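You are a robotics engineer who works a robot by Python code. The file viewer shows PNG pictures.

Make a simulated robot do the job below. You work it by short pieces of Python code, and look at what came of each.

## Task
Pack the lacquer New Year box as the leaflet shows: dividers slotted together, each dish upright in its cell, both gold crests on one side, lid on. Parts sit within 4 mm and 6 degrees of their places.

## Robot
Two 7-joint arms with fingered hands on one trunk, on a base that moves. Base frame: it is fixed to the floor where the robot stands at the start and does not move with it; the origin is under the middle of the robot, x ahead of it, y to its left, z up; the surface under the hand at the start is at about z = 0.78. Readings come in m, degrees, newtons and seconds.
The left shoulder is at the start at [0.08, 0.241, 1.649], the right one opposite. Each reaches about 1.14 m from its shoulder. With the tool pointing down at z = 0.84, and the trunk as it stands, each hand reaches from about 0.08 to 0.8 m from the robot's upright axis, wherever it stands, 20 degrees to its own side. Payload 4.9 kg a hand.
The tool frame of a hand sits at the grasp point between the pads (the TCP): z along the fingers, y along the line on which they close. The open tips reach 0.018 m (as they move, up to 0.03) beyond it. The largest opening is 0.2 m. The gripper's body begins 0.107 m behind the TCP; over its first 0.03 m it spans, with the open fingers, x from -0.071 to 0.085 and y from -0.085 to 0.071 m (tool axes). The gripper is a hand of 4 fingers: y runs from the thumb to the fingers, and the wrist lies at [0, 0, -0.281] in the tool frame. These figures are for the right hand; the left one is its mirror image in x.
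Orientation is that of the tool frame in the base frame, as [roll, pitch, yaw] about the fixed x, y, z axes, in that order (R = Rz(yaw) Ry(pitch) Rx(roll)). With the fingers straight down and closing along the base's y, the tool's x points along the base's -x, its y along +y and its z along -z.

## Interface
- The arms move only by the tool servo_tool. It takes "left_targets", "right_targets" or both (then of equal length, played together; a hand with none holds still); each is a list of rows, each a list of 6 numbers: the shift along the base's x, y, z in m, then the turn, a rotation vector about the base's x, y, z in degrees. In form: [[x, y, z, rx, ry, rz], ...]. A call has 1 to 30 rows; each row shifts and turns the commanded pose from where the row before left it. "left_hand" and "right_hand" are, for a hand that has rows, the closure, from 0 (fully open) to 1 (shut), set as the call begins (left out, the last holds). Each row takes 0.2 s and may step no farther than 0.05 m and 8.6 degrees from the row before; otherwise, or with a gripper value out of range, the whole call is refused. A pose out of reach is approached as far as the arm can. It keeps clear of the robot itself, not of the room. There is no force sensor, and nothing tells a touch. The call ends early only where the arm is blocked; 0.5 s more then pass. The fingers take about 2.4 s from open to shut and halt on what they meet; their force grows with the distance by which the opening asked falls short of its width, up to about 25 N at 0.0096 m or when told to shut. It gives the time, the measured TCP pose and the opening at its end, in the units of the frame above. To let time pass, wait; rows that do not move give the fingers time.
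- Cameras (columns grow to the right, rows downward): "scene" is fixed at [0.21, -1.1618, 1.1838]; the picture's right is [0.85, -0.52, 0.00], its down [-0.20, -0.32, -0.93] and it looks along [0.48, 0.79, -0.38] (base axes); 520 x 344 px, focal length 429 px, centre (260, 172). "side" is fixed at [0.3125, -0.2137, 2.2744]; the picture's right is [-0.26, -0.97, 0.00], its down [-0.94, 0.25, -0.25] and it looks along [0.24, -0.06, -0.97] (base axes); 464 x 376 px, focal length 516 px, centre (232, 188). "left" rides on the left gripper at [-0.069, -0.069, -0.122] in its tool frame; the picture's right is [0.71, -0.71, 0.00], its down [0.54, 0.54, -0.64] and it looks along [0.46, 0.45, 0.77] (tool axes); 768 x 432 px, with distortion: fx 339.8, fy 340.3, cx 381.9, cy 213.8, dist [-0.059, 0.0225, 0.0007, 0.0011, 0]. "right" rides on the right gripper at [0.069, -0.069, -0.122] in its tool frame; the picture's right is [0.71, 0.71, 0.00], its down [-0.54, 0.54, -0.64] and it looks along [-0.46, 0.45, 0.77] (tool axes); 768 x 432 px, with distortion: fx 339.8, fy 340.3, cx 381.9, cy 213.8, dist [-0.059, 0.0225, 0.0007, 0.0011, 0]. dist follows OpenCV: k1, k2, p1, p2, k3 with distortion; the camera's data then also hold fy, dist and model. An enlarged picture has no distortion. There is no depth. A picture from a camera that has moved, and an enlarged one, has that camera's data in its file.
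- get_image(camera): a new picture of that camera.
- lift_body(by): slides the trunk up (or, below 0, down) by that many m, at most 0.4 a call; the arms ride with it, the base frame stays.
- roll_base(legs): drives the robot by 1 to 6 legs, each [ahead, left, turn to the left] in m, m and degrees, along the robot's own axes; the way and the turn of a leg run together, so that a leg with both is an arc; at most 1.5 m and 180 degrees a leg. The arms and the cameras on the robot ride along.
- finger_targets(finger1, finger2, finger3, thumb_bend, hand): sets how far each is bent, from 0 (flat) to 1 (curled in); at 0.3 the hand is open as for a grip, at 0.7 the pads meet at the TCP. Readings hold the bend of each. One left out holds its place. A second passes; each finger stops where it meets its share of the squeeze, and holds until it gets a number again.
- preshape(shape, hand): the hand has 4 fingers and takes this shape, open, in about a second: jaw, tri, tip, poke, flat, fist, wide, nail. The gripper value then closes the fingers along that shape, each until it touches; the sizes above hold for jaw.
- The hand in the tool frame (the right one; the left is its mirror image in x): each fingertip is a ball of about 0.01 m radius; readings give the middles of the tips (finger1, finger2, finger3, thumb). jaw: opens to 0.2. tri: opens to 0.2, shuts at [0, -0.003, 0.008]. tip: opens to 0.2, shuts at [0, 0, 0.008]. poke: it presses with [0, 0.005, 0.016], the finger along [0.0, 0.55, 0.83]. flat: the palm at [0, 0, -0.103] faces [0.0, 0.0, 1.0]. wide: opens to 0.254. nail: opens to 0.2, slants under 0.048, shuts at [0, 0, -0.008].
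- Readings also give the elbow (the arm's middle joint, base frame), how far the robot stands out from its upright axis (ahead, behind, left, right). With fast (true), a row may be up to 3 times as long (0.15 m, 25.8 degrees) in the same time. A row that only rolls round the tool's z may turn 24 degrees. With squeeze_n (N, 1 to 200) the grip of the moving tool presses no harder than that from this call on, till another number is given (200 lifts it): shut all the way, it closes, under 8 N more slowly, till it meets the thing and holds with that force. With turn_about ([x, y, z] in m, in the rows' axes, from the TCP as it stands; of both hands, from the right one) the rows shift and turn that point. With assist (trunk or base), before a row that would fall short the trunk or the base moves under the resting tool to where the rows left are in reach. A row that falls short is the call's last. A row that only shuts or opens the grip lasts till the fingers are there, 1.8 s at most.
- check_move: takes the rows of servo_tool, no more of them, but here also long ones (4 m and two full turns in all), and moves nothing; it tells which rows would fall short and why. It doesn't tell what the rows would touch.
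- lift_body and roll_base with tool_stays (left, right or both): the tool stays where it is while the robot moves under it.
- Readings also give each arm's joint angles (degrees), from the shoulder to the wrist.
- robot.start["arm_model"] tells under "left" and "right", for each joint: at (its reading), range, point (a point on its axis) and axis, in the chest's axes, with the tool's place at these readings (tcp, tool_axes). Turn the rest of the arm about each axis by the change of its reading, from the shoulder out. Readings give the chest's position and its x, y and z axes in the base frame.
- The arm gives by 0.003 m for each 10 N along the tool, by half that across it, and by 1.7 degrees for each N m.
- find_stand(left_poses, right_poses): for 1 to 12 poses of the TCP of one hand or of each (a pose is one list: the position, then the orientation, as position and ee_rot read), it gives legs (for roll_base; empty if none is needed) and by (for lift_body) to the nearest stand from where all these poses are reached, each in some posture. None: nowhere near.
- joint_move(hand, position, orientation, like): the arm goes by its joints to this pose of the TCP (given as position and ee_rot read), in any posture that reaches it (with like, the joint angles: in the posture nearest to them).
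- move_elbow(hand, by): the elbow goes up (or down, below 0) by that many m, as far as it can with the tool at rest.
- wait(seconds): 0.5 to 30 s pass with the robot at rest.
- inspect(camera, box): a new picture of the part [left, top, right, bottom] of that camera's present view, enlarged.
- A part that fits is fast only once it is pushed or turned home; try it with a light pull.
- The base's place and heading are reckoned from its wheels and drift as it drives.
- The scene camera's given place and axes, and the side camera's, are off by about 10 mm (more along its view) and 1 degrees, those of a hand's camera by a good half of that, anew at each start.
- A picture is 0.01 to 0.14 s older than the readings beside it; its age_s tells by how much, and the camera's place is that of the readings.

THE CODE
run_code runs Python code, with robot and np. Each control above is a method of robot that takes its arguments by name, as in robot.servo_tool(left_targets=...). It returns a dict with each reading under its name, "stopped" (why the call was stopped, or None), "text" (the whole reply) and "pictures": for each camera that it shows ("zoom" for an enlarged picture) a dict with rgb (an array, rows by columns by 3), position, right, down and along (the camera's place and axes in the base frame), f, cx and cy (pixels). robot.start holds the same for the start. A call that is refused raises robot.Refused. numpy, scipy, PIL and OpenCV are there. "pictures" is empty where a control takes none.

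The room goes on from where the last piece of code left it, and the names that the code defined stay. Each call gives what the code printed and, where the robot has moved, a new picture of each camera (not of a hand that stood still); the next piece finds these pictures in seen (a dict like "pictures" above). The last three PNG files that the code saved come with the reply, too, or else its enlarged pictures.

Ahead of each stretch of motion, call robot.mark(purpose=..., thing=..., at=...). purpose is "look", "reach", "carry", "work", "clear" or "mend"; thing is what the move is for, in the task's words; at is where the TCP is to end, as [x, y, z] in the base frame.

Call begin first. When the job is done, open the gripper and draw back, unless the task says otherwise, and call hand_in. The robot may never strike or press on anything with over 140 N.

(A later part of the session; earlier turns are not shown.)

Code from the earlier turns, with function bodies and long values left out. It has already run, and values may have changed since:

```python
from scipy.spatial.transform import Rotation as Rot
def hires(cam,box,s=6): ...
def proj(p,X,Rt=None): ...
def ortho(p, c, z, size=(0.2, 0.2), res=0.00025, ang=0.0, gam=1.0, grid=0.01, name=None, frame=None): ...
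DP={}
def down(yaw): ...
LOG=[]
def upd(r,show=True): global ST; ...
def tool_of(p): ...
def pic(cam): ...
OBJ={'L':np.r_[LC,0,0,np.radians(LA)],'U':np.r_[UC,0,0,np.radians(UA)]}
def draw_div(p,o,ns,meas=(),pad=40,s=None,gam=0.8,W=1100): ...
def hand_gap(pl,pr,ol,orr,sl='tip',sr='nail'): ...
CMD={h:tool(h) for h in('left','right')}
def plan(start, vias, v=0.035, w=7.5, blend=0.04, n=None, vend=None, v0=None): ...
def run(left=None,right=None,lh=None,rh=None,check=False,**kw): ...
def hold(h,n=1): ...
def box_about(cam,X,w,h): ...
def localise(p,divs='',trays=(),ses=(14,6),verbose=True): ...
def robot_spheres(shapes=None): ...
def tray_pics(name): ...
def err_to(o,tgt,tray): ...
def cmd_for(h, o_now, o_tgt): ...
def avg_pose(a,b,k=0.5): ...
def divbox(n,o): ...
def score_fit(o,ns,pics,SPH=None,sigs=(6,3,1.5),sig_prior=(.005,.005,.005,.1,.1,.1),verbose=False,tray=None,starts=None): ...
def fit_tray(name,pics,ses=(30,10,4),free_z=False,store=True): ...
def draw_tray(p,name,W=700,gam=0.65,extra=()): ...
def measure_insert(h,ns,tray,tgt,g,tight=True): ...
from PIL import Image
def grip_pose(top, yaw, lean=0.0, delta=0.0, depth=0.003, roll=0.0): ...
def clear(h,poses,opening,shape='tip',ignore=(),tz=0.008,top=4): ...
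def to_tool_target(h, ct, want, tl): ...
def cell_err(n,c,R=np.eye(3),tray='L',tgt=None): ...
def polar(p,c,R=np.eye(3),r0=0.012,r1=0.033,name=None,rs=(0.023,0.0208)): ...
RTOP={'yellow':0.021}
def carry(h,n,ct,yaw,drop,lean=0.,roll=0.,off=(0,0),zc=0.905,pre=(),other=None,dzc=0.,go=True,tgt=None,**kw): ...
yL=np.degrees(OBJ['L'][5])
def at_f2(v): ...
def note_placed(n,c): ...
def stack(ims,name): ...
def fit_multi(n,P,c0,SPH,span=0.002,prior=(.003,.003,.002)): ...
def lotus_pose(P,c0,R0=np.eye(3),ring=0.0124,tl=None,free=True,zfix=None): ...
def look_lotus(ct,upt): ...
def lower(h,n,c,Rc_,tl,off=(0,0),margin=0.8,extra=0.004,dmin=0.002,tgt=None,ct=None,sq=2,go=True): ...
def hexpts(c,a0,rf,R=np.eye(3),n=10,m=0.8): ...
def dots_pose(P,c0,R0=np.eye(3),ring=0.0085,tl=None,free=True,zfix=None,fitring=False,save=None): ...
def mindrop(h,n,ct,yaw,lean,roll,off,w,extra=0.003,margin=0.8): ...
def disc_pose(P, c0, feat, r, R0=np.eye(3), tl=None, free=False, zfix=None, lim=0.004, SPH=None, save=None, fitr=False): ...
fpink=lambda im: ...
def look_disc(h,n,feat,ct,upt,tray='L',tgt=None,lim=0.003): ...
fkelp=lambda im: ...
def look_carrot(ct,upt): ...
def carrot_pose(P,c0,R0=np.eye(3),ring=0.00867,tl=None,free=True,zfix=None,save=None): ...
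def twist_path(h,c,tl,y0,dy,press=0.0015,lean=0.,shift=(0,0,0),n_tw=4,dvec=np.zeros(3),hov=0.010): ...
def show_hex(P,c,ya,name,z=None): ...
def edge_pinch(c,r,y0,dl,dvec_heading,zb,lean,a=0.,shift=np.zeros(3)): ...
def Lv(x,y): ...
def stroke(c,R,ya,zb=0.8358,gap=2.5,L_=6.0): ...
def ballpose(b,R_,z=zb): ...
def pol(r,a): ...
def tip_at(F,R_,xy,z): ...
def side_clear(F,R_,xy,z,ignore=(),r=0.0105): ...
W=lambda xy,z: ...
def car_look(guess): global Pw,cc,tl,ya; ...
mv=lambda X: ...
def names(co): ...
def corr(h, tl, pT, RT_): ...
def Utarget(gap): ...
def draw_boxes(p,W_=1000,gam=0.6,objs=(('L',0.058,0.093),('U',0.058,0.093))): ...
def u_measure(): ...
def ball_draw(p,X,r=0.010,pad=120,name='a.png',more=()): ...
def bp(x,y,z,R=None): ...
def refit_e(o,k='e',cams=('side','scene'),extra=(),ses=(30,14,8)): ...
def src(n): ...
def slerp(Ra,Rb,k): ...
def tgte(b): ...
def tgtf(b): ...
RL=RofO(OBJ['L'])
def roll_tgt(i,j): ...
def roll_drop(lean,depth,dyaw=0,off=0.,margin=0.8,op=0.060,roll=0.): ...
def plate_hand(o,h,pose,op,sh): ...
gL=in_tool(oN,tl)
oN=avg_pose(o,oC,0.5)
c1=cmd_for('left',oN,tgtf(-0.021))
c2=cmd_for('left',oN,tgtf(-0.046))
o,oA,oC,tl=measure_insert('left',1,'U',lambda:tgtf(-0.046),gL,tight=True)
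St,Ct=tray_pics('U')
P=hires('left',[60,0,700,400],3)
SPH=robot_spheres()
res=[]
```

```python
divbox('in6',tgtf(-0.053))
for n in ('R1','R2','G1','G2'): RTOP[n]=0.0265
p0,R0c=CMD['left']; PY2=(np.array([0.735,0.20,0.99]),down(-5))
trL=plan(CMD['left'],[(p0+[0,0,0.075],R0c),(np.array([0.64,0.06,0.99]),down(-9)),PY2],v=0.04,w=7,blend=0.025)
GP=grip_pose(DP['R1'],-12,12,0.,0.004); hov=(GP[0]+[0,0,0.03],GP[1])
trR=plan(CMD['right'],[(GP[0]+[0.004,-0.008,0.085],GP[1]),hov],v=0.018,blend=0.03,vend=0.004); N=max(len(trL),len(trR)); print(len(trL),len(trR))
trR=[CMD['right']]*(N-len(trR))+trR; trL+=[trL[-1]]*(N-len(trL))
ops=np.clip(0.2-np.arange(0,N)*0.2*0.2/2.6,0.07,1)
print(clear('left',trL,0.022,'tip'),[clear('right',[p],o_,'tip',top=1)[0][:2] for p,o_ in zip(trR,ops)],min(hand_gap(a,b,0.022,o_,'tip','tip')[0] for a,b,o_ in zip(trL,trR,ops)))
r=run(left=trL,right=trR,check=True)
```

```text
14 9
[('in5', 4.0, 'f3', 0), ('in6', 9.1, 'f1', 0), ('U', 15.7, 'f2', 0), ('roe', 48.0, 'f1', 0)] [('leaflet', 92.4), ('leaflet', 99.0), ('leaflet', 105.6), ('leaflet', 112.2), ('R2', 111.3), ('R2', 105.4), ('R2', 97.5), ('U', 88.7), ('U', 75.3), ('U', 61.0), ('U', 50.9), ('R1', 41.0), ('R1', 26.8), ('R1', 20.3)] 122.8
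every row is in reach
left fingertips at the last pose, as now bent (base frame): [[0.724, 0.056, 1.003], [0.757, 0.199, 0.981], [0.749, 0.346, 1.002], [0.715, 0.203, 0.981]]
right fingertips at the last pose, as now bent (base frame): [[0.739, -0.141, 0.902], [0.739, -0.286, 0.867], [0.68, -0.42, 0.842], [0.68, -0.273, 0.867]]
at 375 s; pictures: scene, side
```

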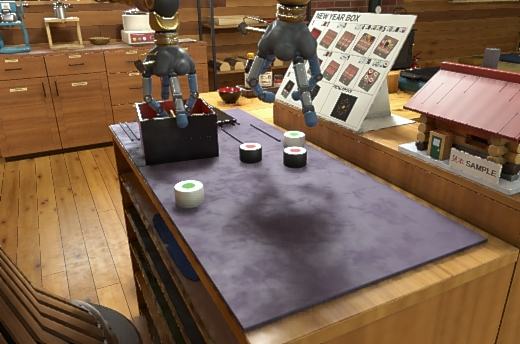

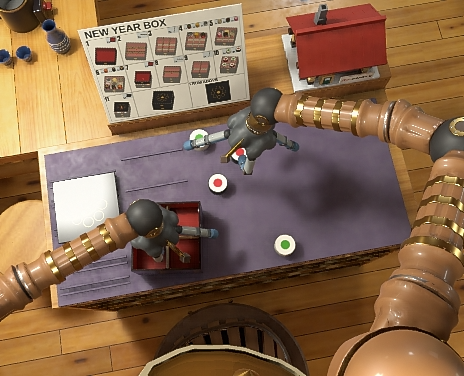

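```python
Sx=hires('side',[78,0,252,122],6); Image.fromarray(Sx['rgb']).save('a.png')
Cx=hires('scene',[272,10,420,135],6); Image.fromarray(Cx['rgb']).resize((1184,1000),Image.BICUBIC).save('b.png')
Image.fromarray(Sx['rgb'][270:470,780:1000]).resize((1100,1000),Image.BICUBIC).save('c.png')
```

```text
at 375 s; pictures: a.png, b.png, c.png
```

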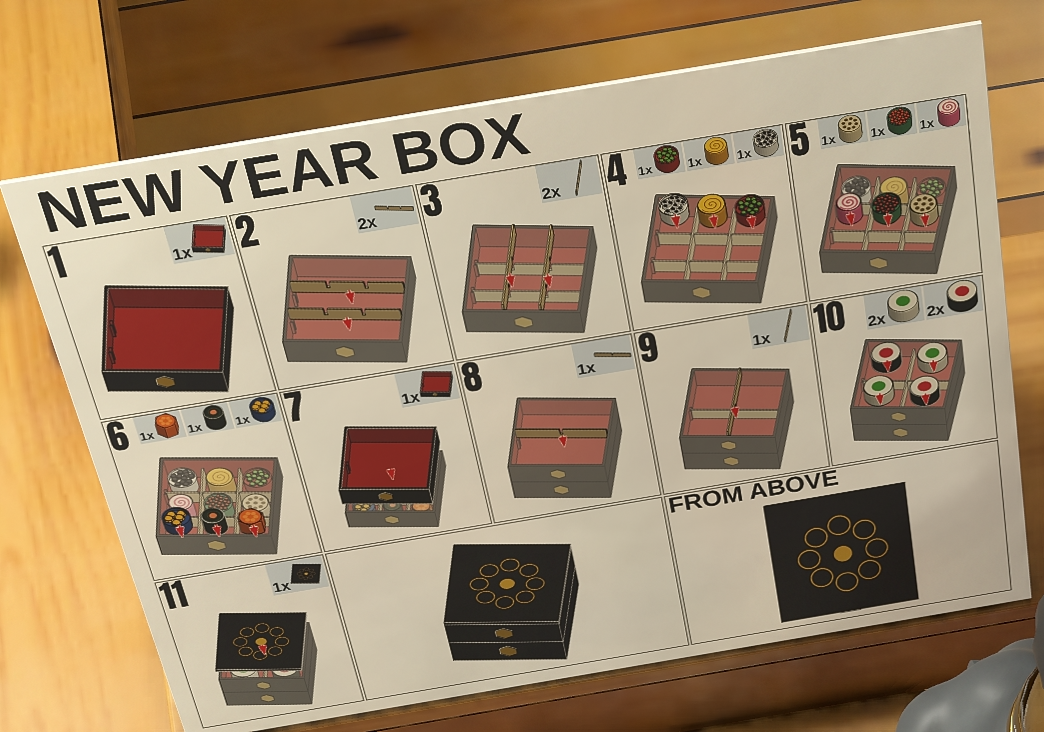

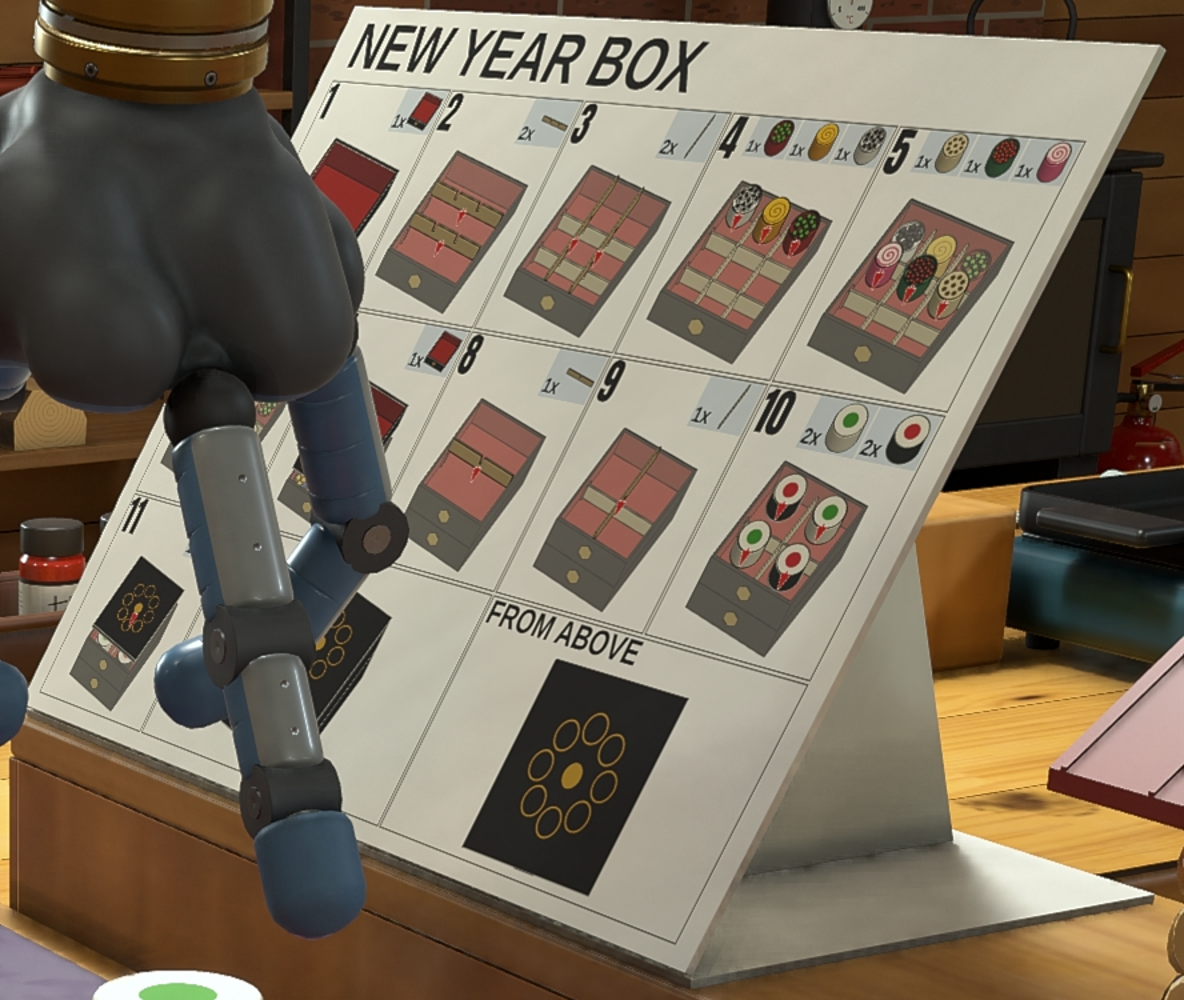

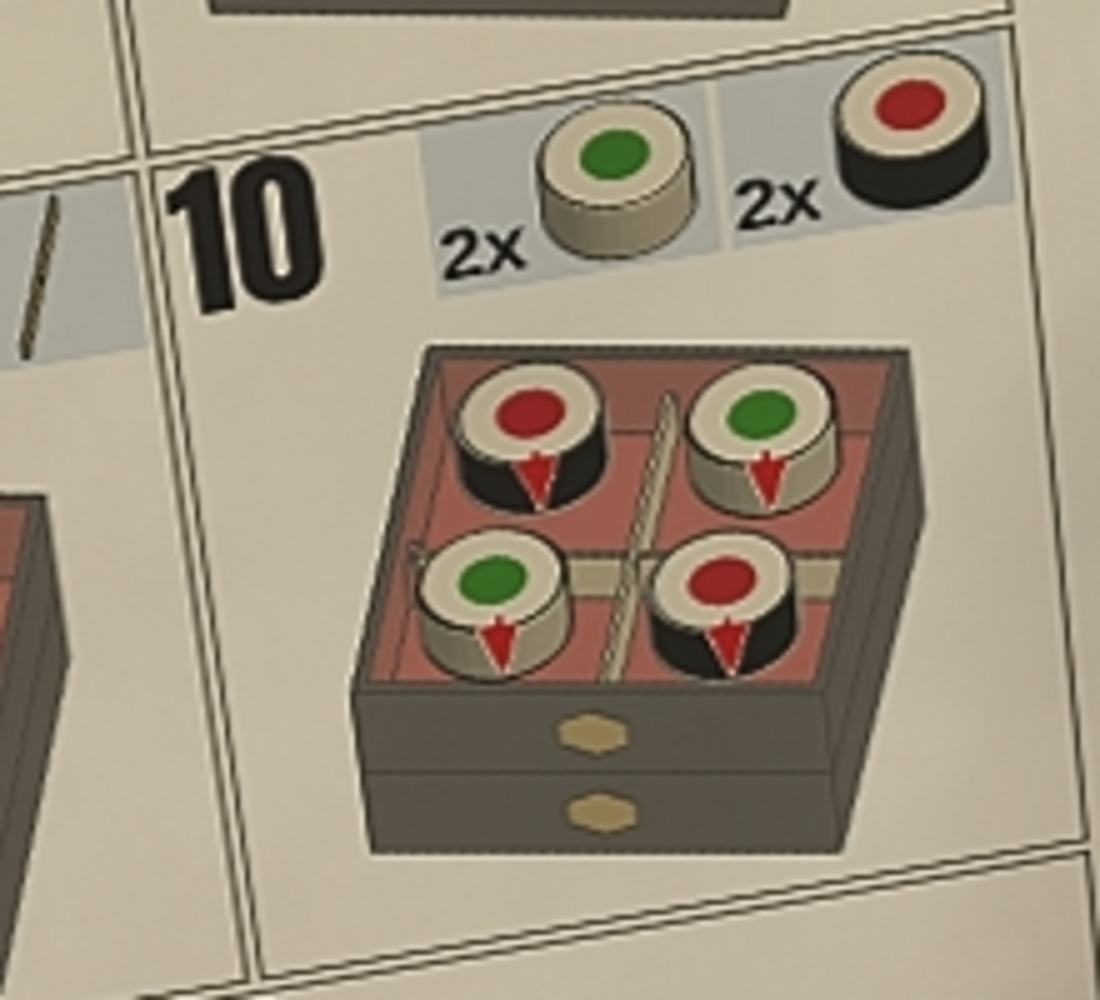

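```python
robot.mark(purpose='reach',thing='red roll',at=GP[0].tolist())
upd(robot.preshape(shape='tip',hand='right'))
run(left=trL,right=trR,rh=0.65)
redc=lambda im: im[...,0]-im[...,1]
grnc=lambda im: im[...,1]-(im[...,0]+im[...,2])/2
P=hires('right',[110,0,660,400],3); SPH=robot_spheres(); tl=tool_of(P)
c,R_=disc_pose(P,DP['R1'],redc,0.0125,tl=tl,SPH=SPH,lim=0.005,zfix=0.824,fitr=True)
polar(P,c,r0=0.004,rs=[0.0125,0.0265,0.028]).save('a.png'); Image.fromarray(P['rgb']).resize((1100,800)).save('b.png')
St,Ct=tray_pics('U'); fit_tray('U',[St,Ct]); ortho(hires('side',box_about('side',OBJ['U'][:3],90,90),6),OBJ['U'][:2],OBJ['U'][2]-0.023,(0.2,0.2),0.00025,ang=yL,name='c.png')
```

```text
left t=379.9 [0.7341 0.1995 0.9893] err mm [-0.9 -0.5 -0.7] deg [-0.36 -0.04  0.07] open 0.0216 q [62.6, 63.6, -104.2, 97.0, 61.7, -80.1, 35.3] chest z 1.5673
   tips [[-0.1462, 0.0, -0.0133], [-0.0002, 0.0212, 0.0077], [0.1452, -0.0006, -0.0128], [-0.0004, -0.0211, 0.0084]] [0.0, 0.66, 0.0, 0.66]
right t=379.9 [ 0.7099 -0.2774  0.8596] err mm [1.8 0.2 1.8] deg [-0.3   0.1   0.12] open 0.0708 q [41.8, 66.1, -123.8, 89.0, 66.4, -47.6, 71.8] chest z 1.5673
   tips [[0.1458, -0.0007, -0.014], [0.0, 0.0452, 0.0083], [-0.1462, 0.0001, -0.0128], [-0.0001, -0.0448, 0.0081]] [0.0, 0.56, 0.0, 0.56]
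disc 120 inl 120 moved [-0.6 -1.2  0.  -0.   0. ] r 13.34 in tool [-7.4 -2.  34.8] up [ 0.203 -0.001 -0.979]
tray U [ 0.5805 -0.101   0.9038] moved mm [-0.04 -0.02  0.02] deg -0.02 [('si+x', 0.3), ('si-y', 0.5), ('si-x', 0.2), ('si+y', 0.3), ('sc+x', 0.6), ('sc-y', 0.4), ('sc+y', 0.2)]
at 380 s; pictures: scene, right, left, side, a.png, b.png, c.png
```

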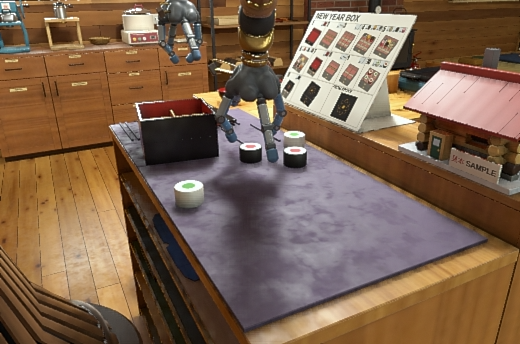

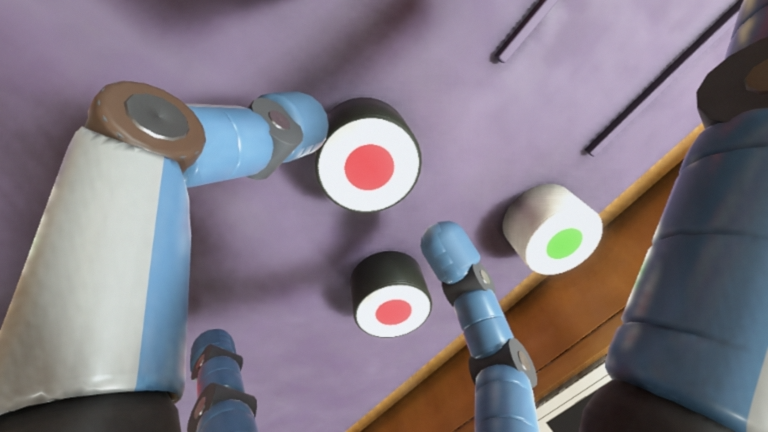

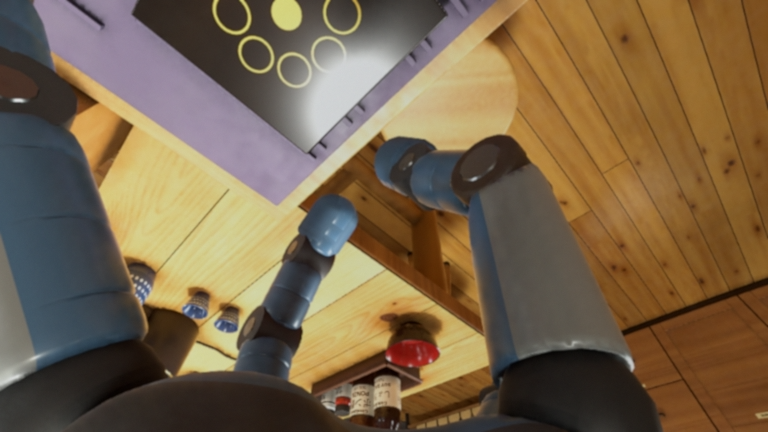

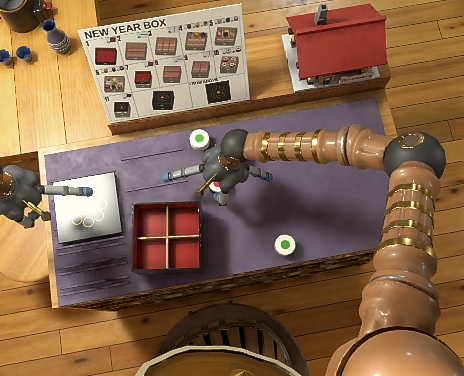

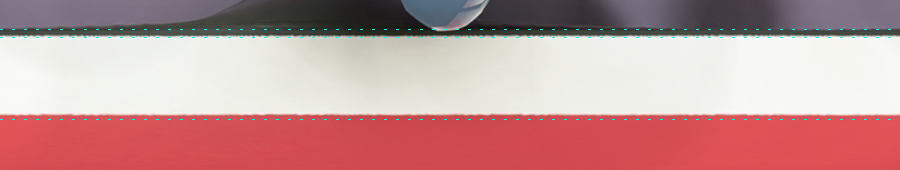

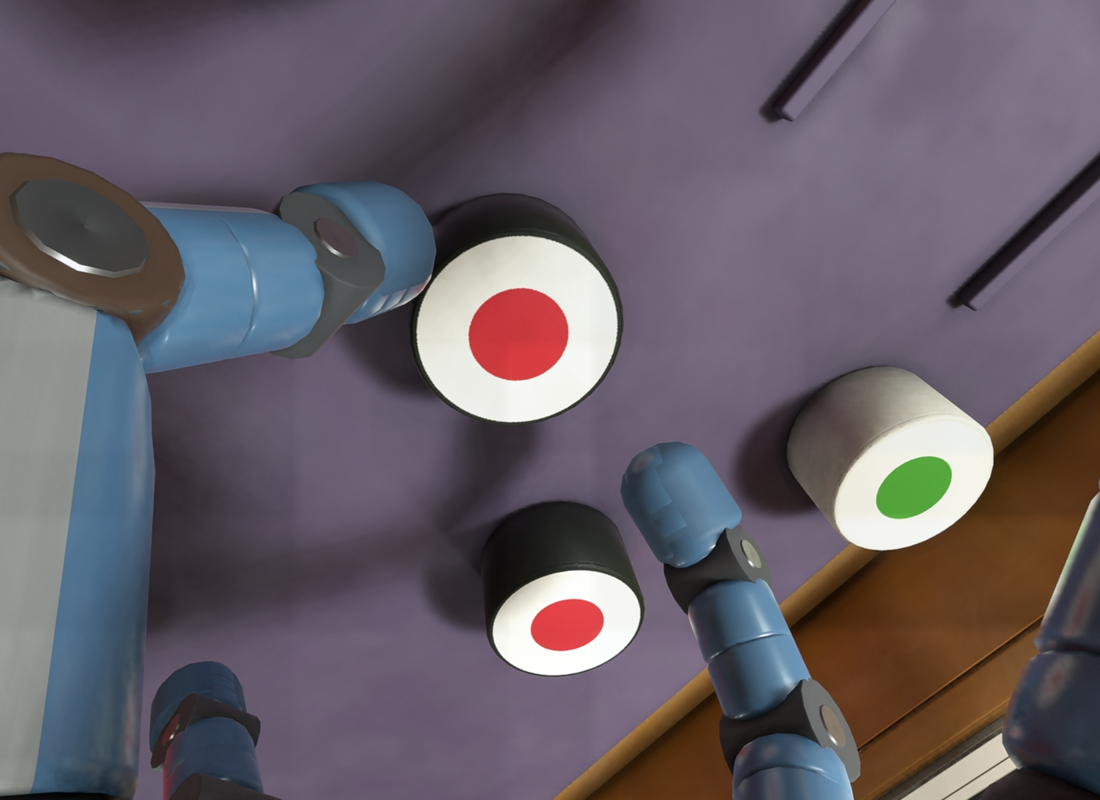

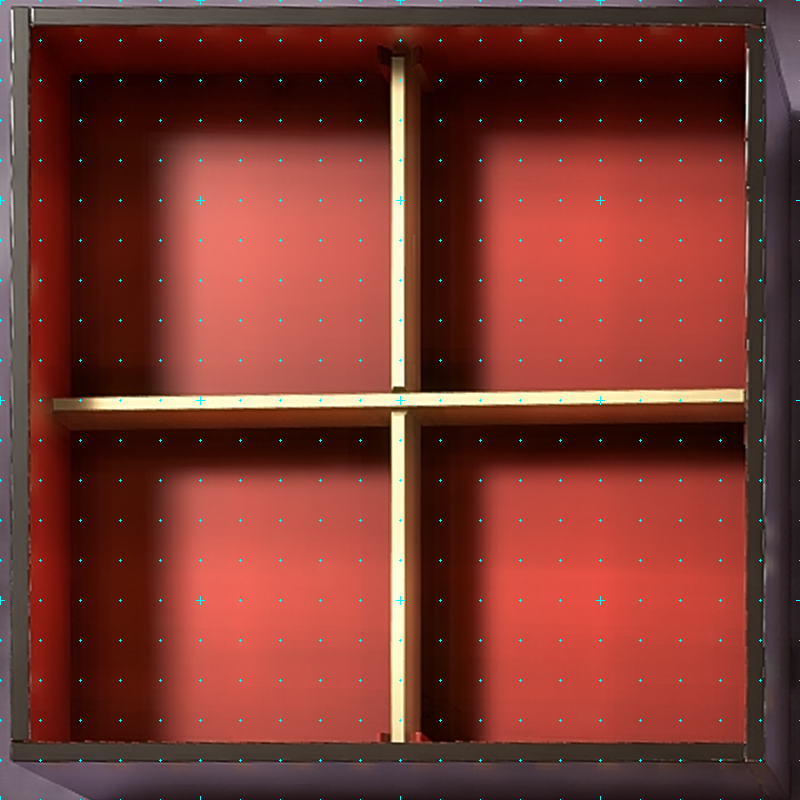

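```python
CORE=0.0132; FEAT={'R1':redc,'R2':redc,'G1':grnc,'G2':grnc}
def roll_seen(n,dz=0.0017,c0=None,lim=0.005,box=[110,0,660,400]):
    P=hires('right',box,3); SPH=robot_spheres(); tl=tool_of(P)
    c,R_=disc_pose(P,(DP[n] if c0 is None else c0)+[0,0,dz],FEAT[n],CORE,tl=tl,SPH=SPH,lim=lim,zfix=DP[n][2]+dz,fitr=True)
    return (c-tl[0])@tl[1],tl,P
def roll_grip(n,depth=0.0045,sq=10):
    ct,tl,P=roll_seen(n); up=np.array([0,0,1.])@tl[1]; want=depth*up+[0,0,0.008]
    g=to_tool_target('right',ct,want,tl); p0,R0c=CMD['right']; d=g[0]-p0; print('move',(d*1000).round(1))
    run(right=plan(CMD['right'],[(p0+[d[0],d[1],d[2]*0.5],R0c),g],v=0.012,v0=0.004,blend=0.006,vend=0.002))
    ct,tl,P=roll_seen(n); e=ct-want; print('err',(e*1000).round(1))
    if abs(e[0])<0.0015 and abs(e[1])<0.003 and abs(e[2])<0.002:
        run(right=hold('right'),rh=1.0,squeeze_n=sq)
        ct,tl,P=roll_seen(n)
    Image.fromarray(P['rgb']).resize((1100,800)).save('a.png')
    return ct,np.array([0,0,1.])@tl[1]
ct,upt=roll_grip('R1')
```

```text
disc 120 inl 120 moved [-1.1 -0.7  0.   0.   0. ] r 13.21 in tool [-6.7 -2.7 33.3] up [ 0.203 -0.001 -0.979]
move [ -2.9  -0.8 -30.6]
right t=381.0 [ 0.7074 -0.2786  0.8288] err mm [ 2.2 -0.2  1.6] deg [-0.29  0.06  0.1 ] open 0.0709 q [41.2, 63.3, -124.3, 85.2, 65.7, -46.1, 70.0] chest z 1.5673
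   tips [[0.1458, -0.0007, -0.014], [0.0, 0.0452, 0.0083], [-0.1462, 0.0001, -0.0128], [-0.0001, -0.0448, 0.0081]] [0.0, 0.56, 0.0, 0.56]
disc 120 inl 120 moved [-1.2 -1.2  0.   0.  -0. ] r 13.13 in tool [ 0.8 -0.4  3.4] up [ 0.203 -0.    -0.979]
err [-0.2 -0.4 -0.2]
right t=382.5 [ 0.7073 -0.2787  0.8287] err mm [ 2.1 -0.3  1.4] deg [-0.31  0.03  0.09] open 0.0546 q [41.3, 63.3, -124.4, 85.2, 65.6, -46.1, 70.1] chest z 1.5673
   tips [[0.1342, 0.0003, -0.0038], [-0.0003, 0.0365, 0.0067], [-0.134, 0.0002, -0.0044], [0.0004, -0.0351, 0.0083]] [0.13, 0.6, 0.13, 0.59]
disc 120 inl 120 moved [-1.9 -1.4  0.   0.  -0. ] r 13.18 in tool [ 0.6 -1.   3.2] up [ 0.203  0.001 -0.979]
at 383 s; pictures: scene, right, side, a.png
```

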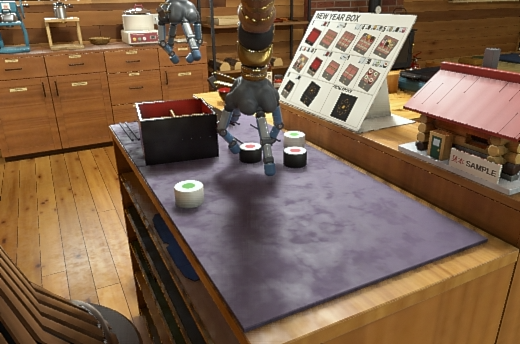

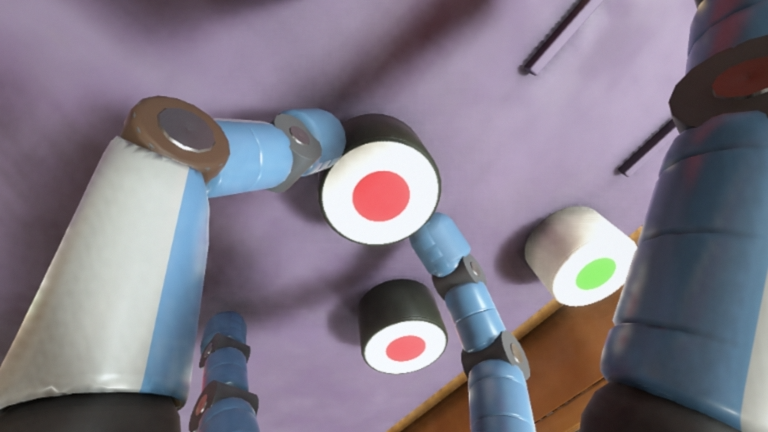

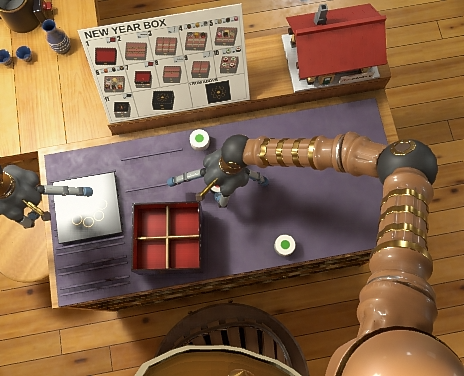

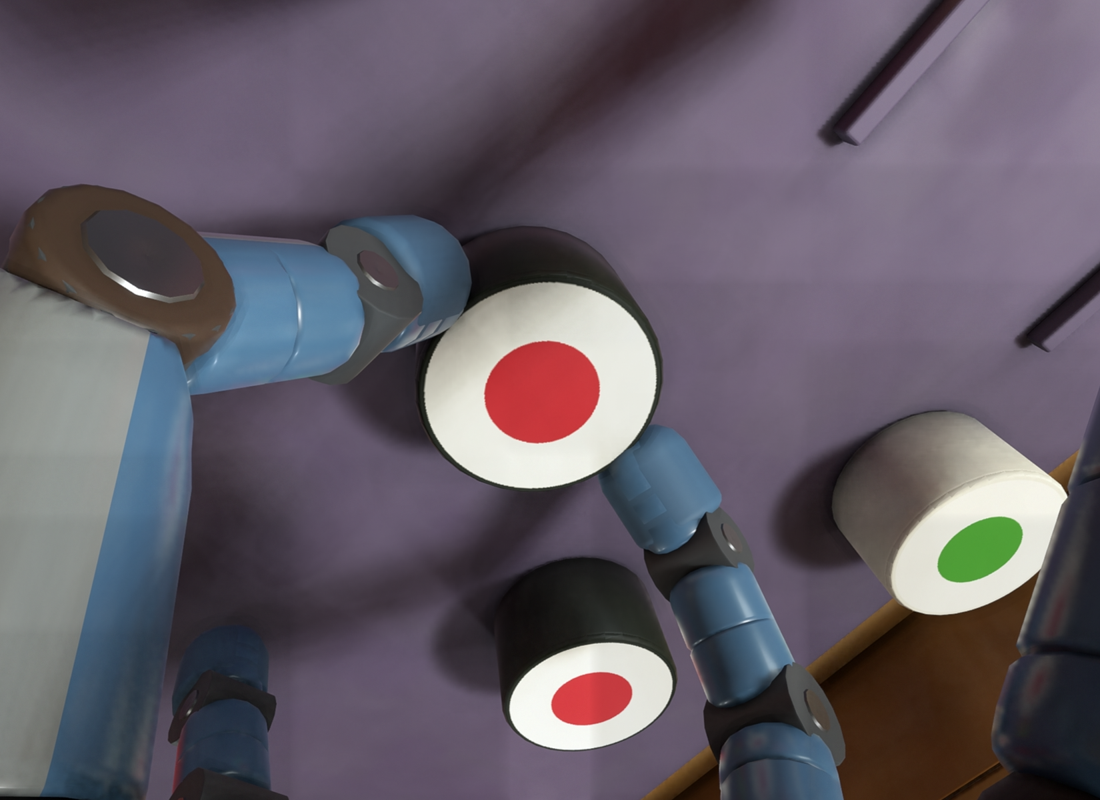

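```python
RC={'R1':(-1,1),'R2':(1,-1),'G2':(1,1),'G1':(-1,-1)}; RLEAN={'R1':12,'R2':-12,'G2':12,'G1':-12}
def roll_yaw(n):
    i,j=RC[n]; a=np.degrees(np.arctan2(-j,-i))+yL+(90 if RLEAN[n]>0 else -90); return (a+180)%360-180
print({n:round(roll_yaw(n),1) for n in RC})
def roll_aim(n,off=0.0012):
    i,j=RC[n]; return roll_tgt(i,j)+RL@np.array([-i,-j,0])*off/np.sqrt(2)
def roll_held(n,ct,upt):
    P=hires('right',[60,0,720,420],3); SPH=robot_spheres(); tl=localise(P,trays=['U'],ses=(20,8,4))
    c=tl[0]+tl[1]@ct; R0=Rot.from_rotvec(np.cross([0,0,1.],tl[1]@upt)).as_matrix()
    for _ in range(2): c,R0=disc_pose(P,c,FEAT[n],CORE,R0,tl=tl,SPH=SPH,lim=0.004,free=True)
    if n[0]=='R':
        c2,R2=disc_pose(P,c,lambda im: im[...,1],0.0265,R0,tl=tl,SPH=SPH,lim=0.0015,free=True); cell_err(n,c2,R2,'L',roll_tgt(*RC[n]))
    cell_err(n,c,R0,'L',roll_tgt(*RC[n])); draw_tray(P,'U',W=900).save('z1.png'); polar(P,c,R0,rs=[CORE,0.0265,0.028],r0=0.004).save('z2.png')
    return c,R0,(c-tl[0])@tl[1],R0[:,2]@tl[1],tl
n='R1'
tr=carry('right',n,ct,roll_yaw(n),0.024,lean=RLEAN[n],zc=0.968,tgt=roll_aim(n),go=False,dzc=0.0); r=run(right=tr,check=True)
```

```text
{'R1': np.float64(31.4), 'R2': np.float64(31.4), 'G2': np.float64(-58.6), 'G1': np.float64(-58.6)}
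15 [('U', 6.9, 'f1', 14), ('mat', 8.9, 'f2', 0), ('in6', 19.4, 'f1', 14), ('in5', 20.2, 'f3', 14)] [(11.4, 'U', 12), (18.8, 'in5', 14), (18.8, 'in6', 14)]
hands 106.5
every row is in reach
right fingertips at the last pose, as now bent (base frame): [[0.484, 0.062, 0.947], [0.582, -0.029, 0.909], [0.621, -0.162, 0.892], [0.521, -0.066, 0.908]]
at 383 s; pictures: scene, side
```

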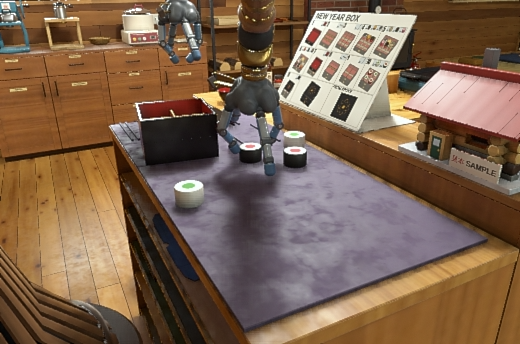

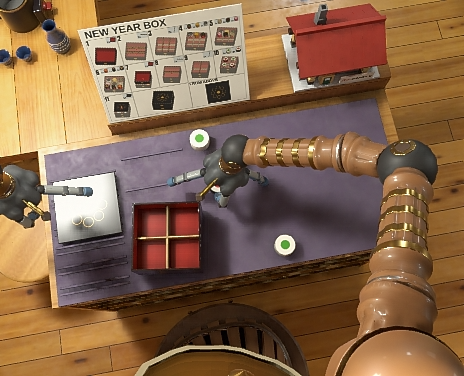

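```python
tr=carry('right',n,ct,roll_yaw(n),0.024,lean=RLEAN[n],zc=0.968,tgt=roll_aim(n),go=True,squeeze_n=6)
c,Rc_,ct,upt,tl=roll_held(n,ct,upt)
```

```text
15 [('U', 6.9, 'f1', 14), ('mat', 8.9, 'f2', 0), ('in6', 19.4, 'f1', 14), ('in5', 20.2, 'f3', 14)] [(11.4, 'U', 12), (18.8, 'in5', 14), (18.8, 'in6', 14)]
hands 106.5
right t=386.1 [ 0.5517 -0.0486  0.9161] err mm [1.9 0.4 2.3] deg [-0.1   0.22 -0.12] open 0.0532 q [17.8, 67.8, -121.4, 100.3, 66.2, -55.3, 61.0] chest z 1.5689
   tips [[0.1157, -0.0004, 0.0063], [-0.0005, 0.0354, 0.0081], [-0.1162, -0.0005, 0.0065], [0.0, -0.0358, 0.0082]] [0.26, 0.6, 0.26, 0.59]
dl [-0.4  0.7 -1.3] [0.03 0.04 0.  ] n 3 res 0.08 0.1
disc 120 inl 120 moved [ 0.2  0.3 -0.9  0.3 -0.1] r 13.2 in tool [ 0.5 -0.6  4.1] up [ 0.2   -0.003 -0.98 ]
disc 120 inl 120 moved [-0. -0.  0.  0. -0.] r 13.2 in tool [ 0.5 -0.6  4.1] up [ 0.2   -0.003 -0.98 ]
disc 112 inl 109 moved [-0.2  0.1  0.2  0.4  0.1] r 26.5 in tool [ 0.7 -0.7  4. ] up [ 0.192 -0.006 -0.981]
R1 top off [ 1.8  0.9 24.2] bottom off [ 1.4  1.4 24.2]
R1 top off [ 2.   0.9 24. ] bottom off [ 1.7  1.1 24. ]
at 386 s; pictures: scene, right, side, z1.png, z2.png
```

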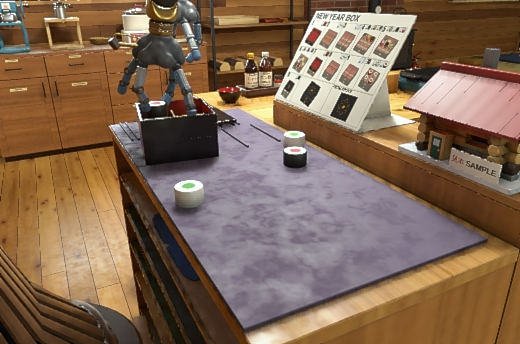

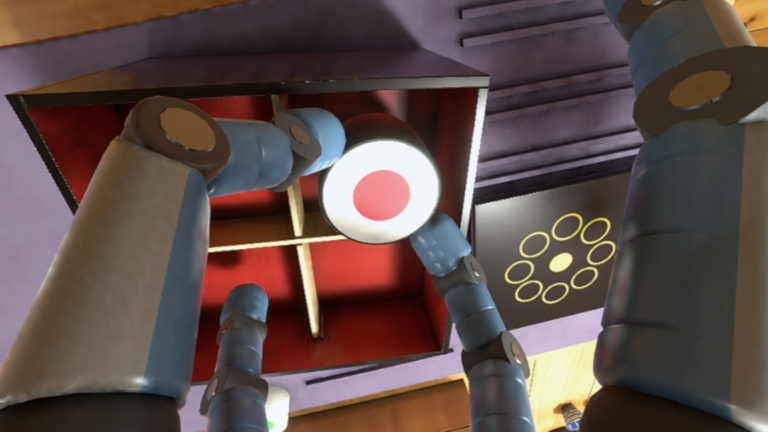

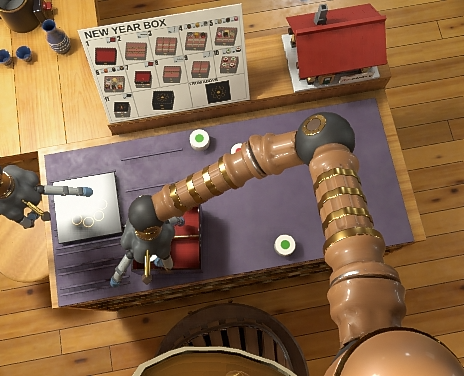

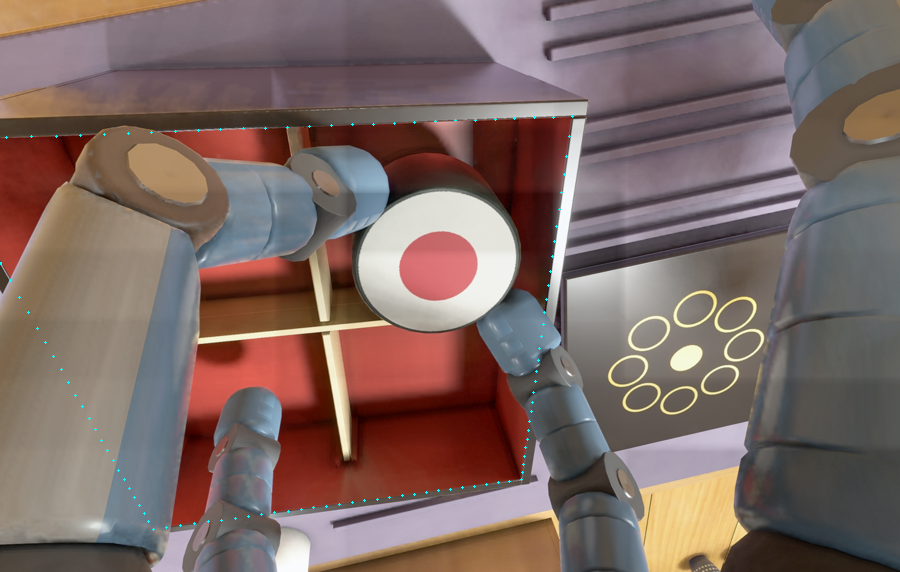

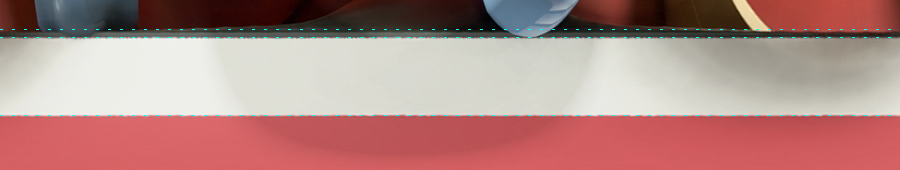

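```python
cl=lower('right',n,c,Rc_,tl,tgt=roll_aim(n,0.0015),ct=ct,sq=3,margin=0.5,extra=0.003,go=False); print(cl)
cl=lower('right',n,c,Rc_,tl,tgt=roll_aim(n,0.0015),ct=ct,sq=3,margin=0.5,extra=0.003,go=True)
c,Rc_,ct,upt,tl=roll_held(n,ct,upt)
Cx=hires('scene',[125,70,225,135],6); Image.fromarray(Cx['rgb']).resize((1200,780),Image.BICUBIC).save('z3.png')
```

```text
drop 6.0 [('U', 0.5, 'f1', 0), ('in6', 4.6, 'f1', 0)] [('U', 2.2, 'f1', 0), ('in6', 6.2, 'f1', 0)] move [ -1.3  -1.9 -18. ]
0.7050333837917421
drop 6.0 [('U', 0.5, 'f1', 0), ('in6', 4.6, 'f1', 0)] [('U', 2.2, 'f1', 0), ('in6', 6.2, 'f1', 0)] move [ -1.3  -1.9 -18. ]
right t=387.4 [ 0.5504 -0.0498  0.8977] err mm [1.8 1.1 2. ] deg [ 0.15 -0.08 -0.3 ] open 0.0539 q [17.6, 66.5, -122.6, 98.5, 64.9, -53.7, 60.8] chest z 1.5705
   tips [[0.1303, -0.0001, -0.0005], [-0.0022, 0.0361, 0.0078], [-0.1306, -0.0008, -0.0018], [-0.0004, -0.0373, 0.0085]] [0.17, 0.6, 0.17, 0.59]
dl [-0.1 -1.1 -0.3] [-0.01  0.   -0.01] n 3 res 0.03 0.1
disc 120 inl 120 moved [-0.2 -0.8 -0.3 -0.3 -0. ] r 13.2 in tool [-0.1 -1.2  4.3] up [ 0.204 -0.001 -0.979]
disc 120 inl 120 moved [ 0.  0. -0. -0.  0.] r 13.2 in tool [-0.1 -1.2  4.3] up [ 0.204 -0.    -0.979]
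disc 96 inl 95 moved [-0.2  0.   0.2  0.6  0.2] r 26.5 in tool [ 0.  -1.4  4.2] up [ 0.193 -0.003 -0.981]
R1 top off [ 1.7 -3.1  6.5] bottom off [ 1.4 -2.5  6.5]
R1 top off [ 1.9 -3.1  6.3] bottom off [ 1.8 -2.9  6.3]
at 387 s; pictures: scene, right, side, z1.png, z2.png, z3.png
```

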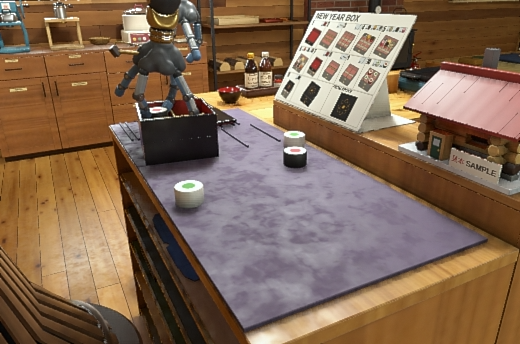

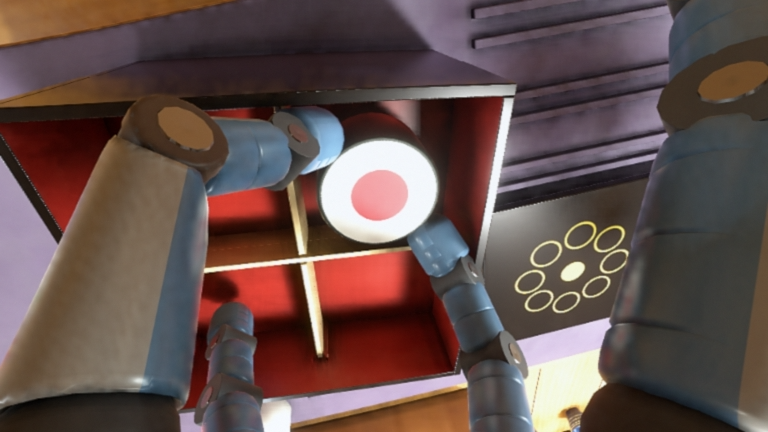

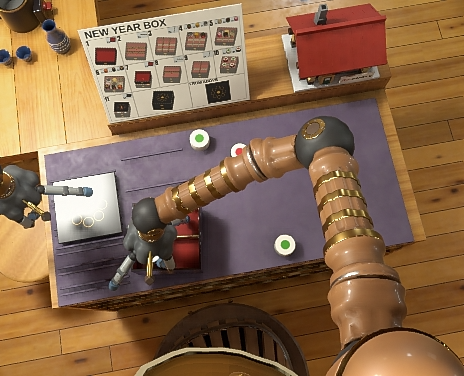

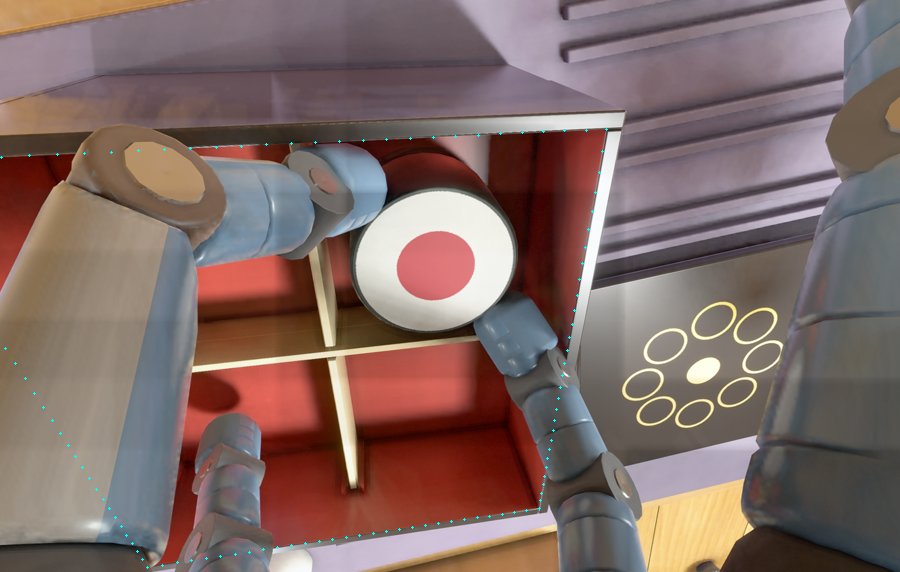

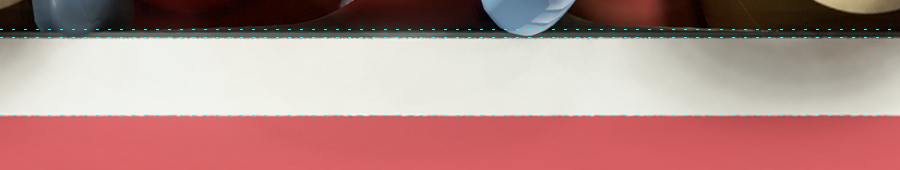

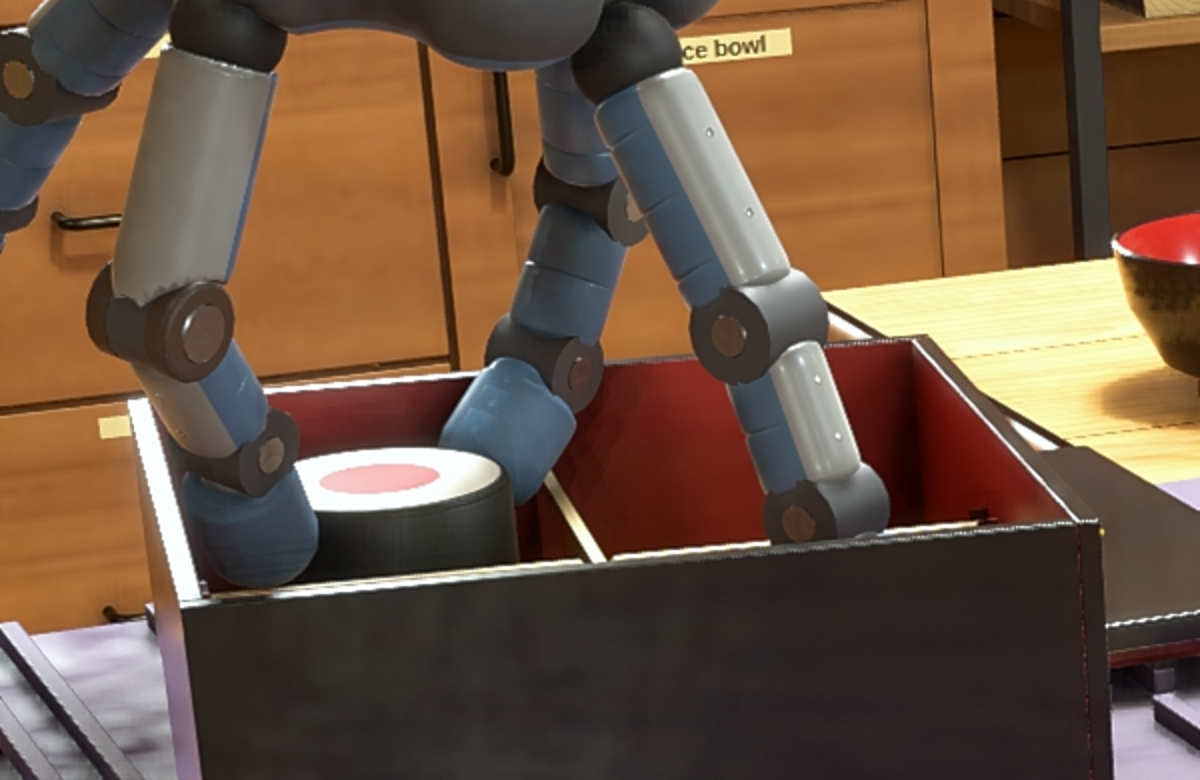

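```python
p0,R0c=CMD['right']
run(right=plan(CMD['right'],[(p0+RL@np.array([-0.0007,0.0018,0.003]),R0c)],v=0.002,n=2,vend=0.001))
c,Rc_,ct,upt,tl=roll_held(n,ct,upt); St,Ct=tray_pics('U'); fit_tray('U',[St,Ct])
```

```text
right t=388.2 [ 0.5503 -0.0501  0.9007] err mm [ 2.  -1.1  2. ] deg [-0.11  0.22 -0.42] open 0.0536 q [17.4, 66.5, -122.4, 98.5, 65.3, -54.1, 60.8] chest z 1.5705
   tips [[0.129, 0.0002, -0.0017], [-0.0022, 0.0361, 0.0078], [-0.1296, 0.0007, -0.0021], [-0.0004, -0.0373, 0.0085]] [0.16, 0.6, 0.16, 0.59]
dl [-0.6 -0.1 -1.4] [0.03 0.03 0.03] n 3 res 0.04 0.1
disc 120 inl 120 moved [ 0.  -0.1 -0.  -0.   0. ] r 13.2 in tool [-0.2 -1.2  4.3] up [ 0.205  0.001 -0.979]
disc 120 inl 120 moved [ 0. -0. -0.  0. -0.] r 13.2 in tool [-0.3 -1.2  4.4] up [ 0.205  0.    -0.979]
disc 104 inl 102 moved [-0.2  0.   0.2  0.5  0.1] r 26.5 in tool [-0.1 -1.4  4.2] up [ 0.196 -0.002 -0.981]
R1 top off [ 0.9 -2.5  8.4] bottom off [ 0.5 -2.2  8.4]
R1 top off [ 1.1 -2.5  8.2] bottom off [ 0.8 -2.5  8.2]
tray U [ 0.5807 -0.1001  0.9038] moved mm [ 0.16  0.97 -0.03] deg 0.07 [('si-x', 0.4), ('si+y', 0.3), ('sc+x', 0.6), ('sc-y', 0.1), ('sc-x', 0.2), ('sc+y', 0.3)]
at 388 s; pictures: scene, side, z1.png, z2.png
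```

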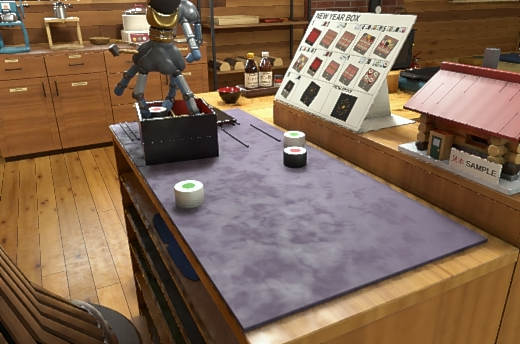

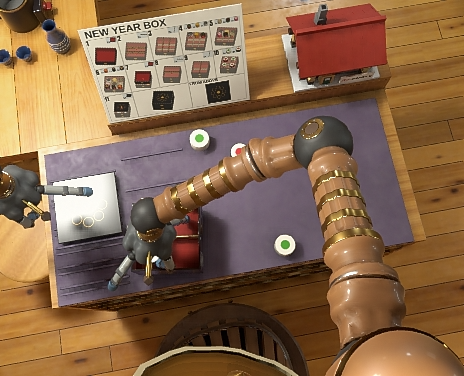

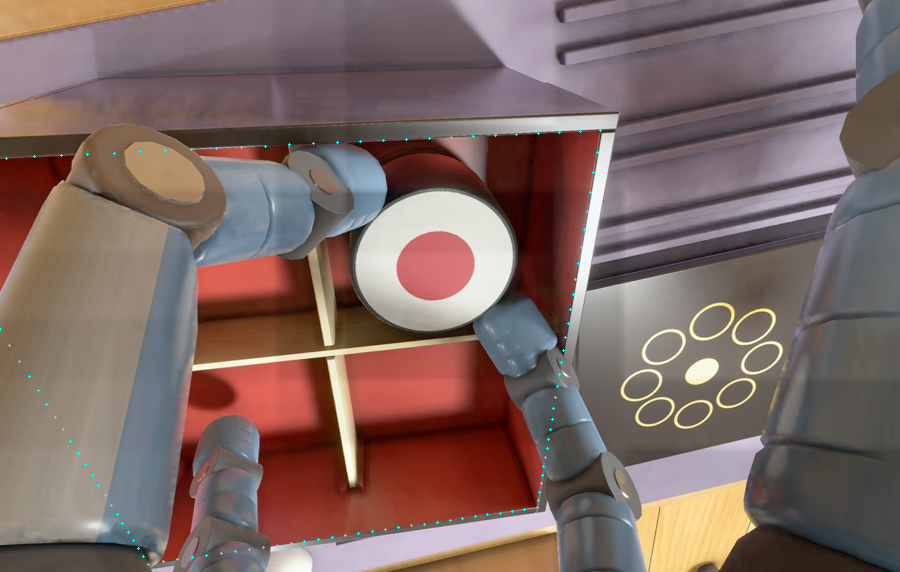

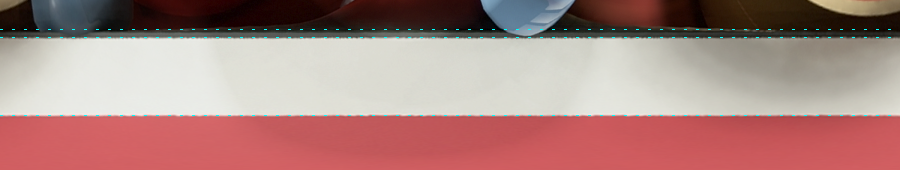

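```python
Pz=hires('right',[390,180,520,330],6); Image.fromarray((255*(Pz['rgb']/255.)**0.7).astype(np.uint8)).save('a.png')
Cx=hires('scene',[130,85,230,175],6); draw_boxes(Cx).save('b.png')
Lz=pic('left'); print(proj(dict(Lz,dist=None),OBJ['U'][:3]))
Sz=hires('side',[120,190,215,285],6); draw_boxes(Sz,900).save('c.png')
```

```text
[[-1172.9968 -3312.5333]]
at 388 s; pictures: a.png, b.png, c.png
```

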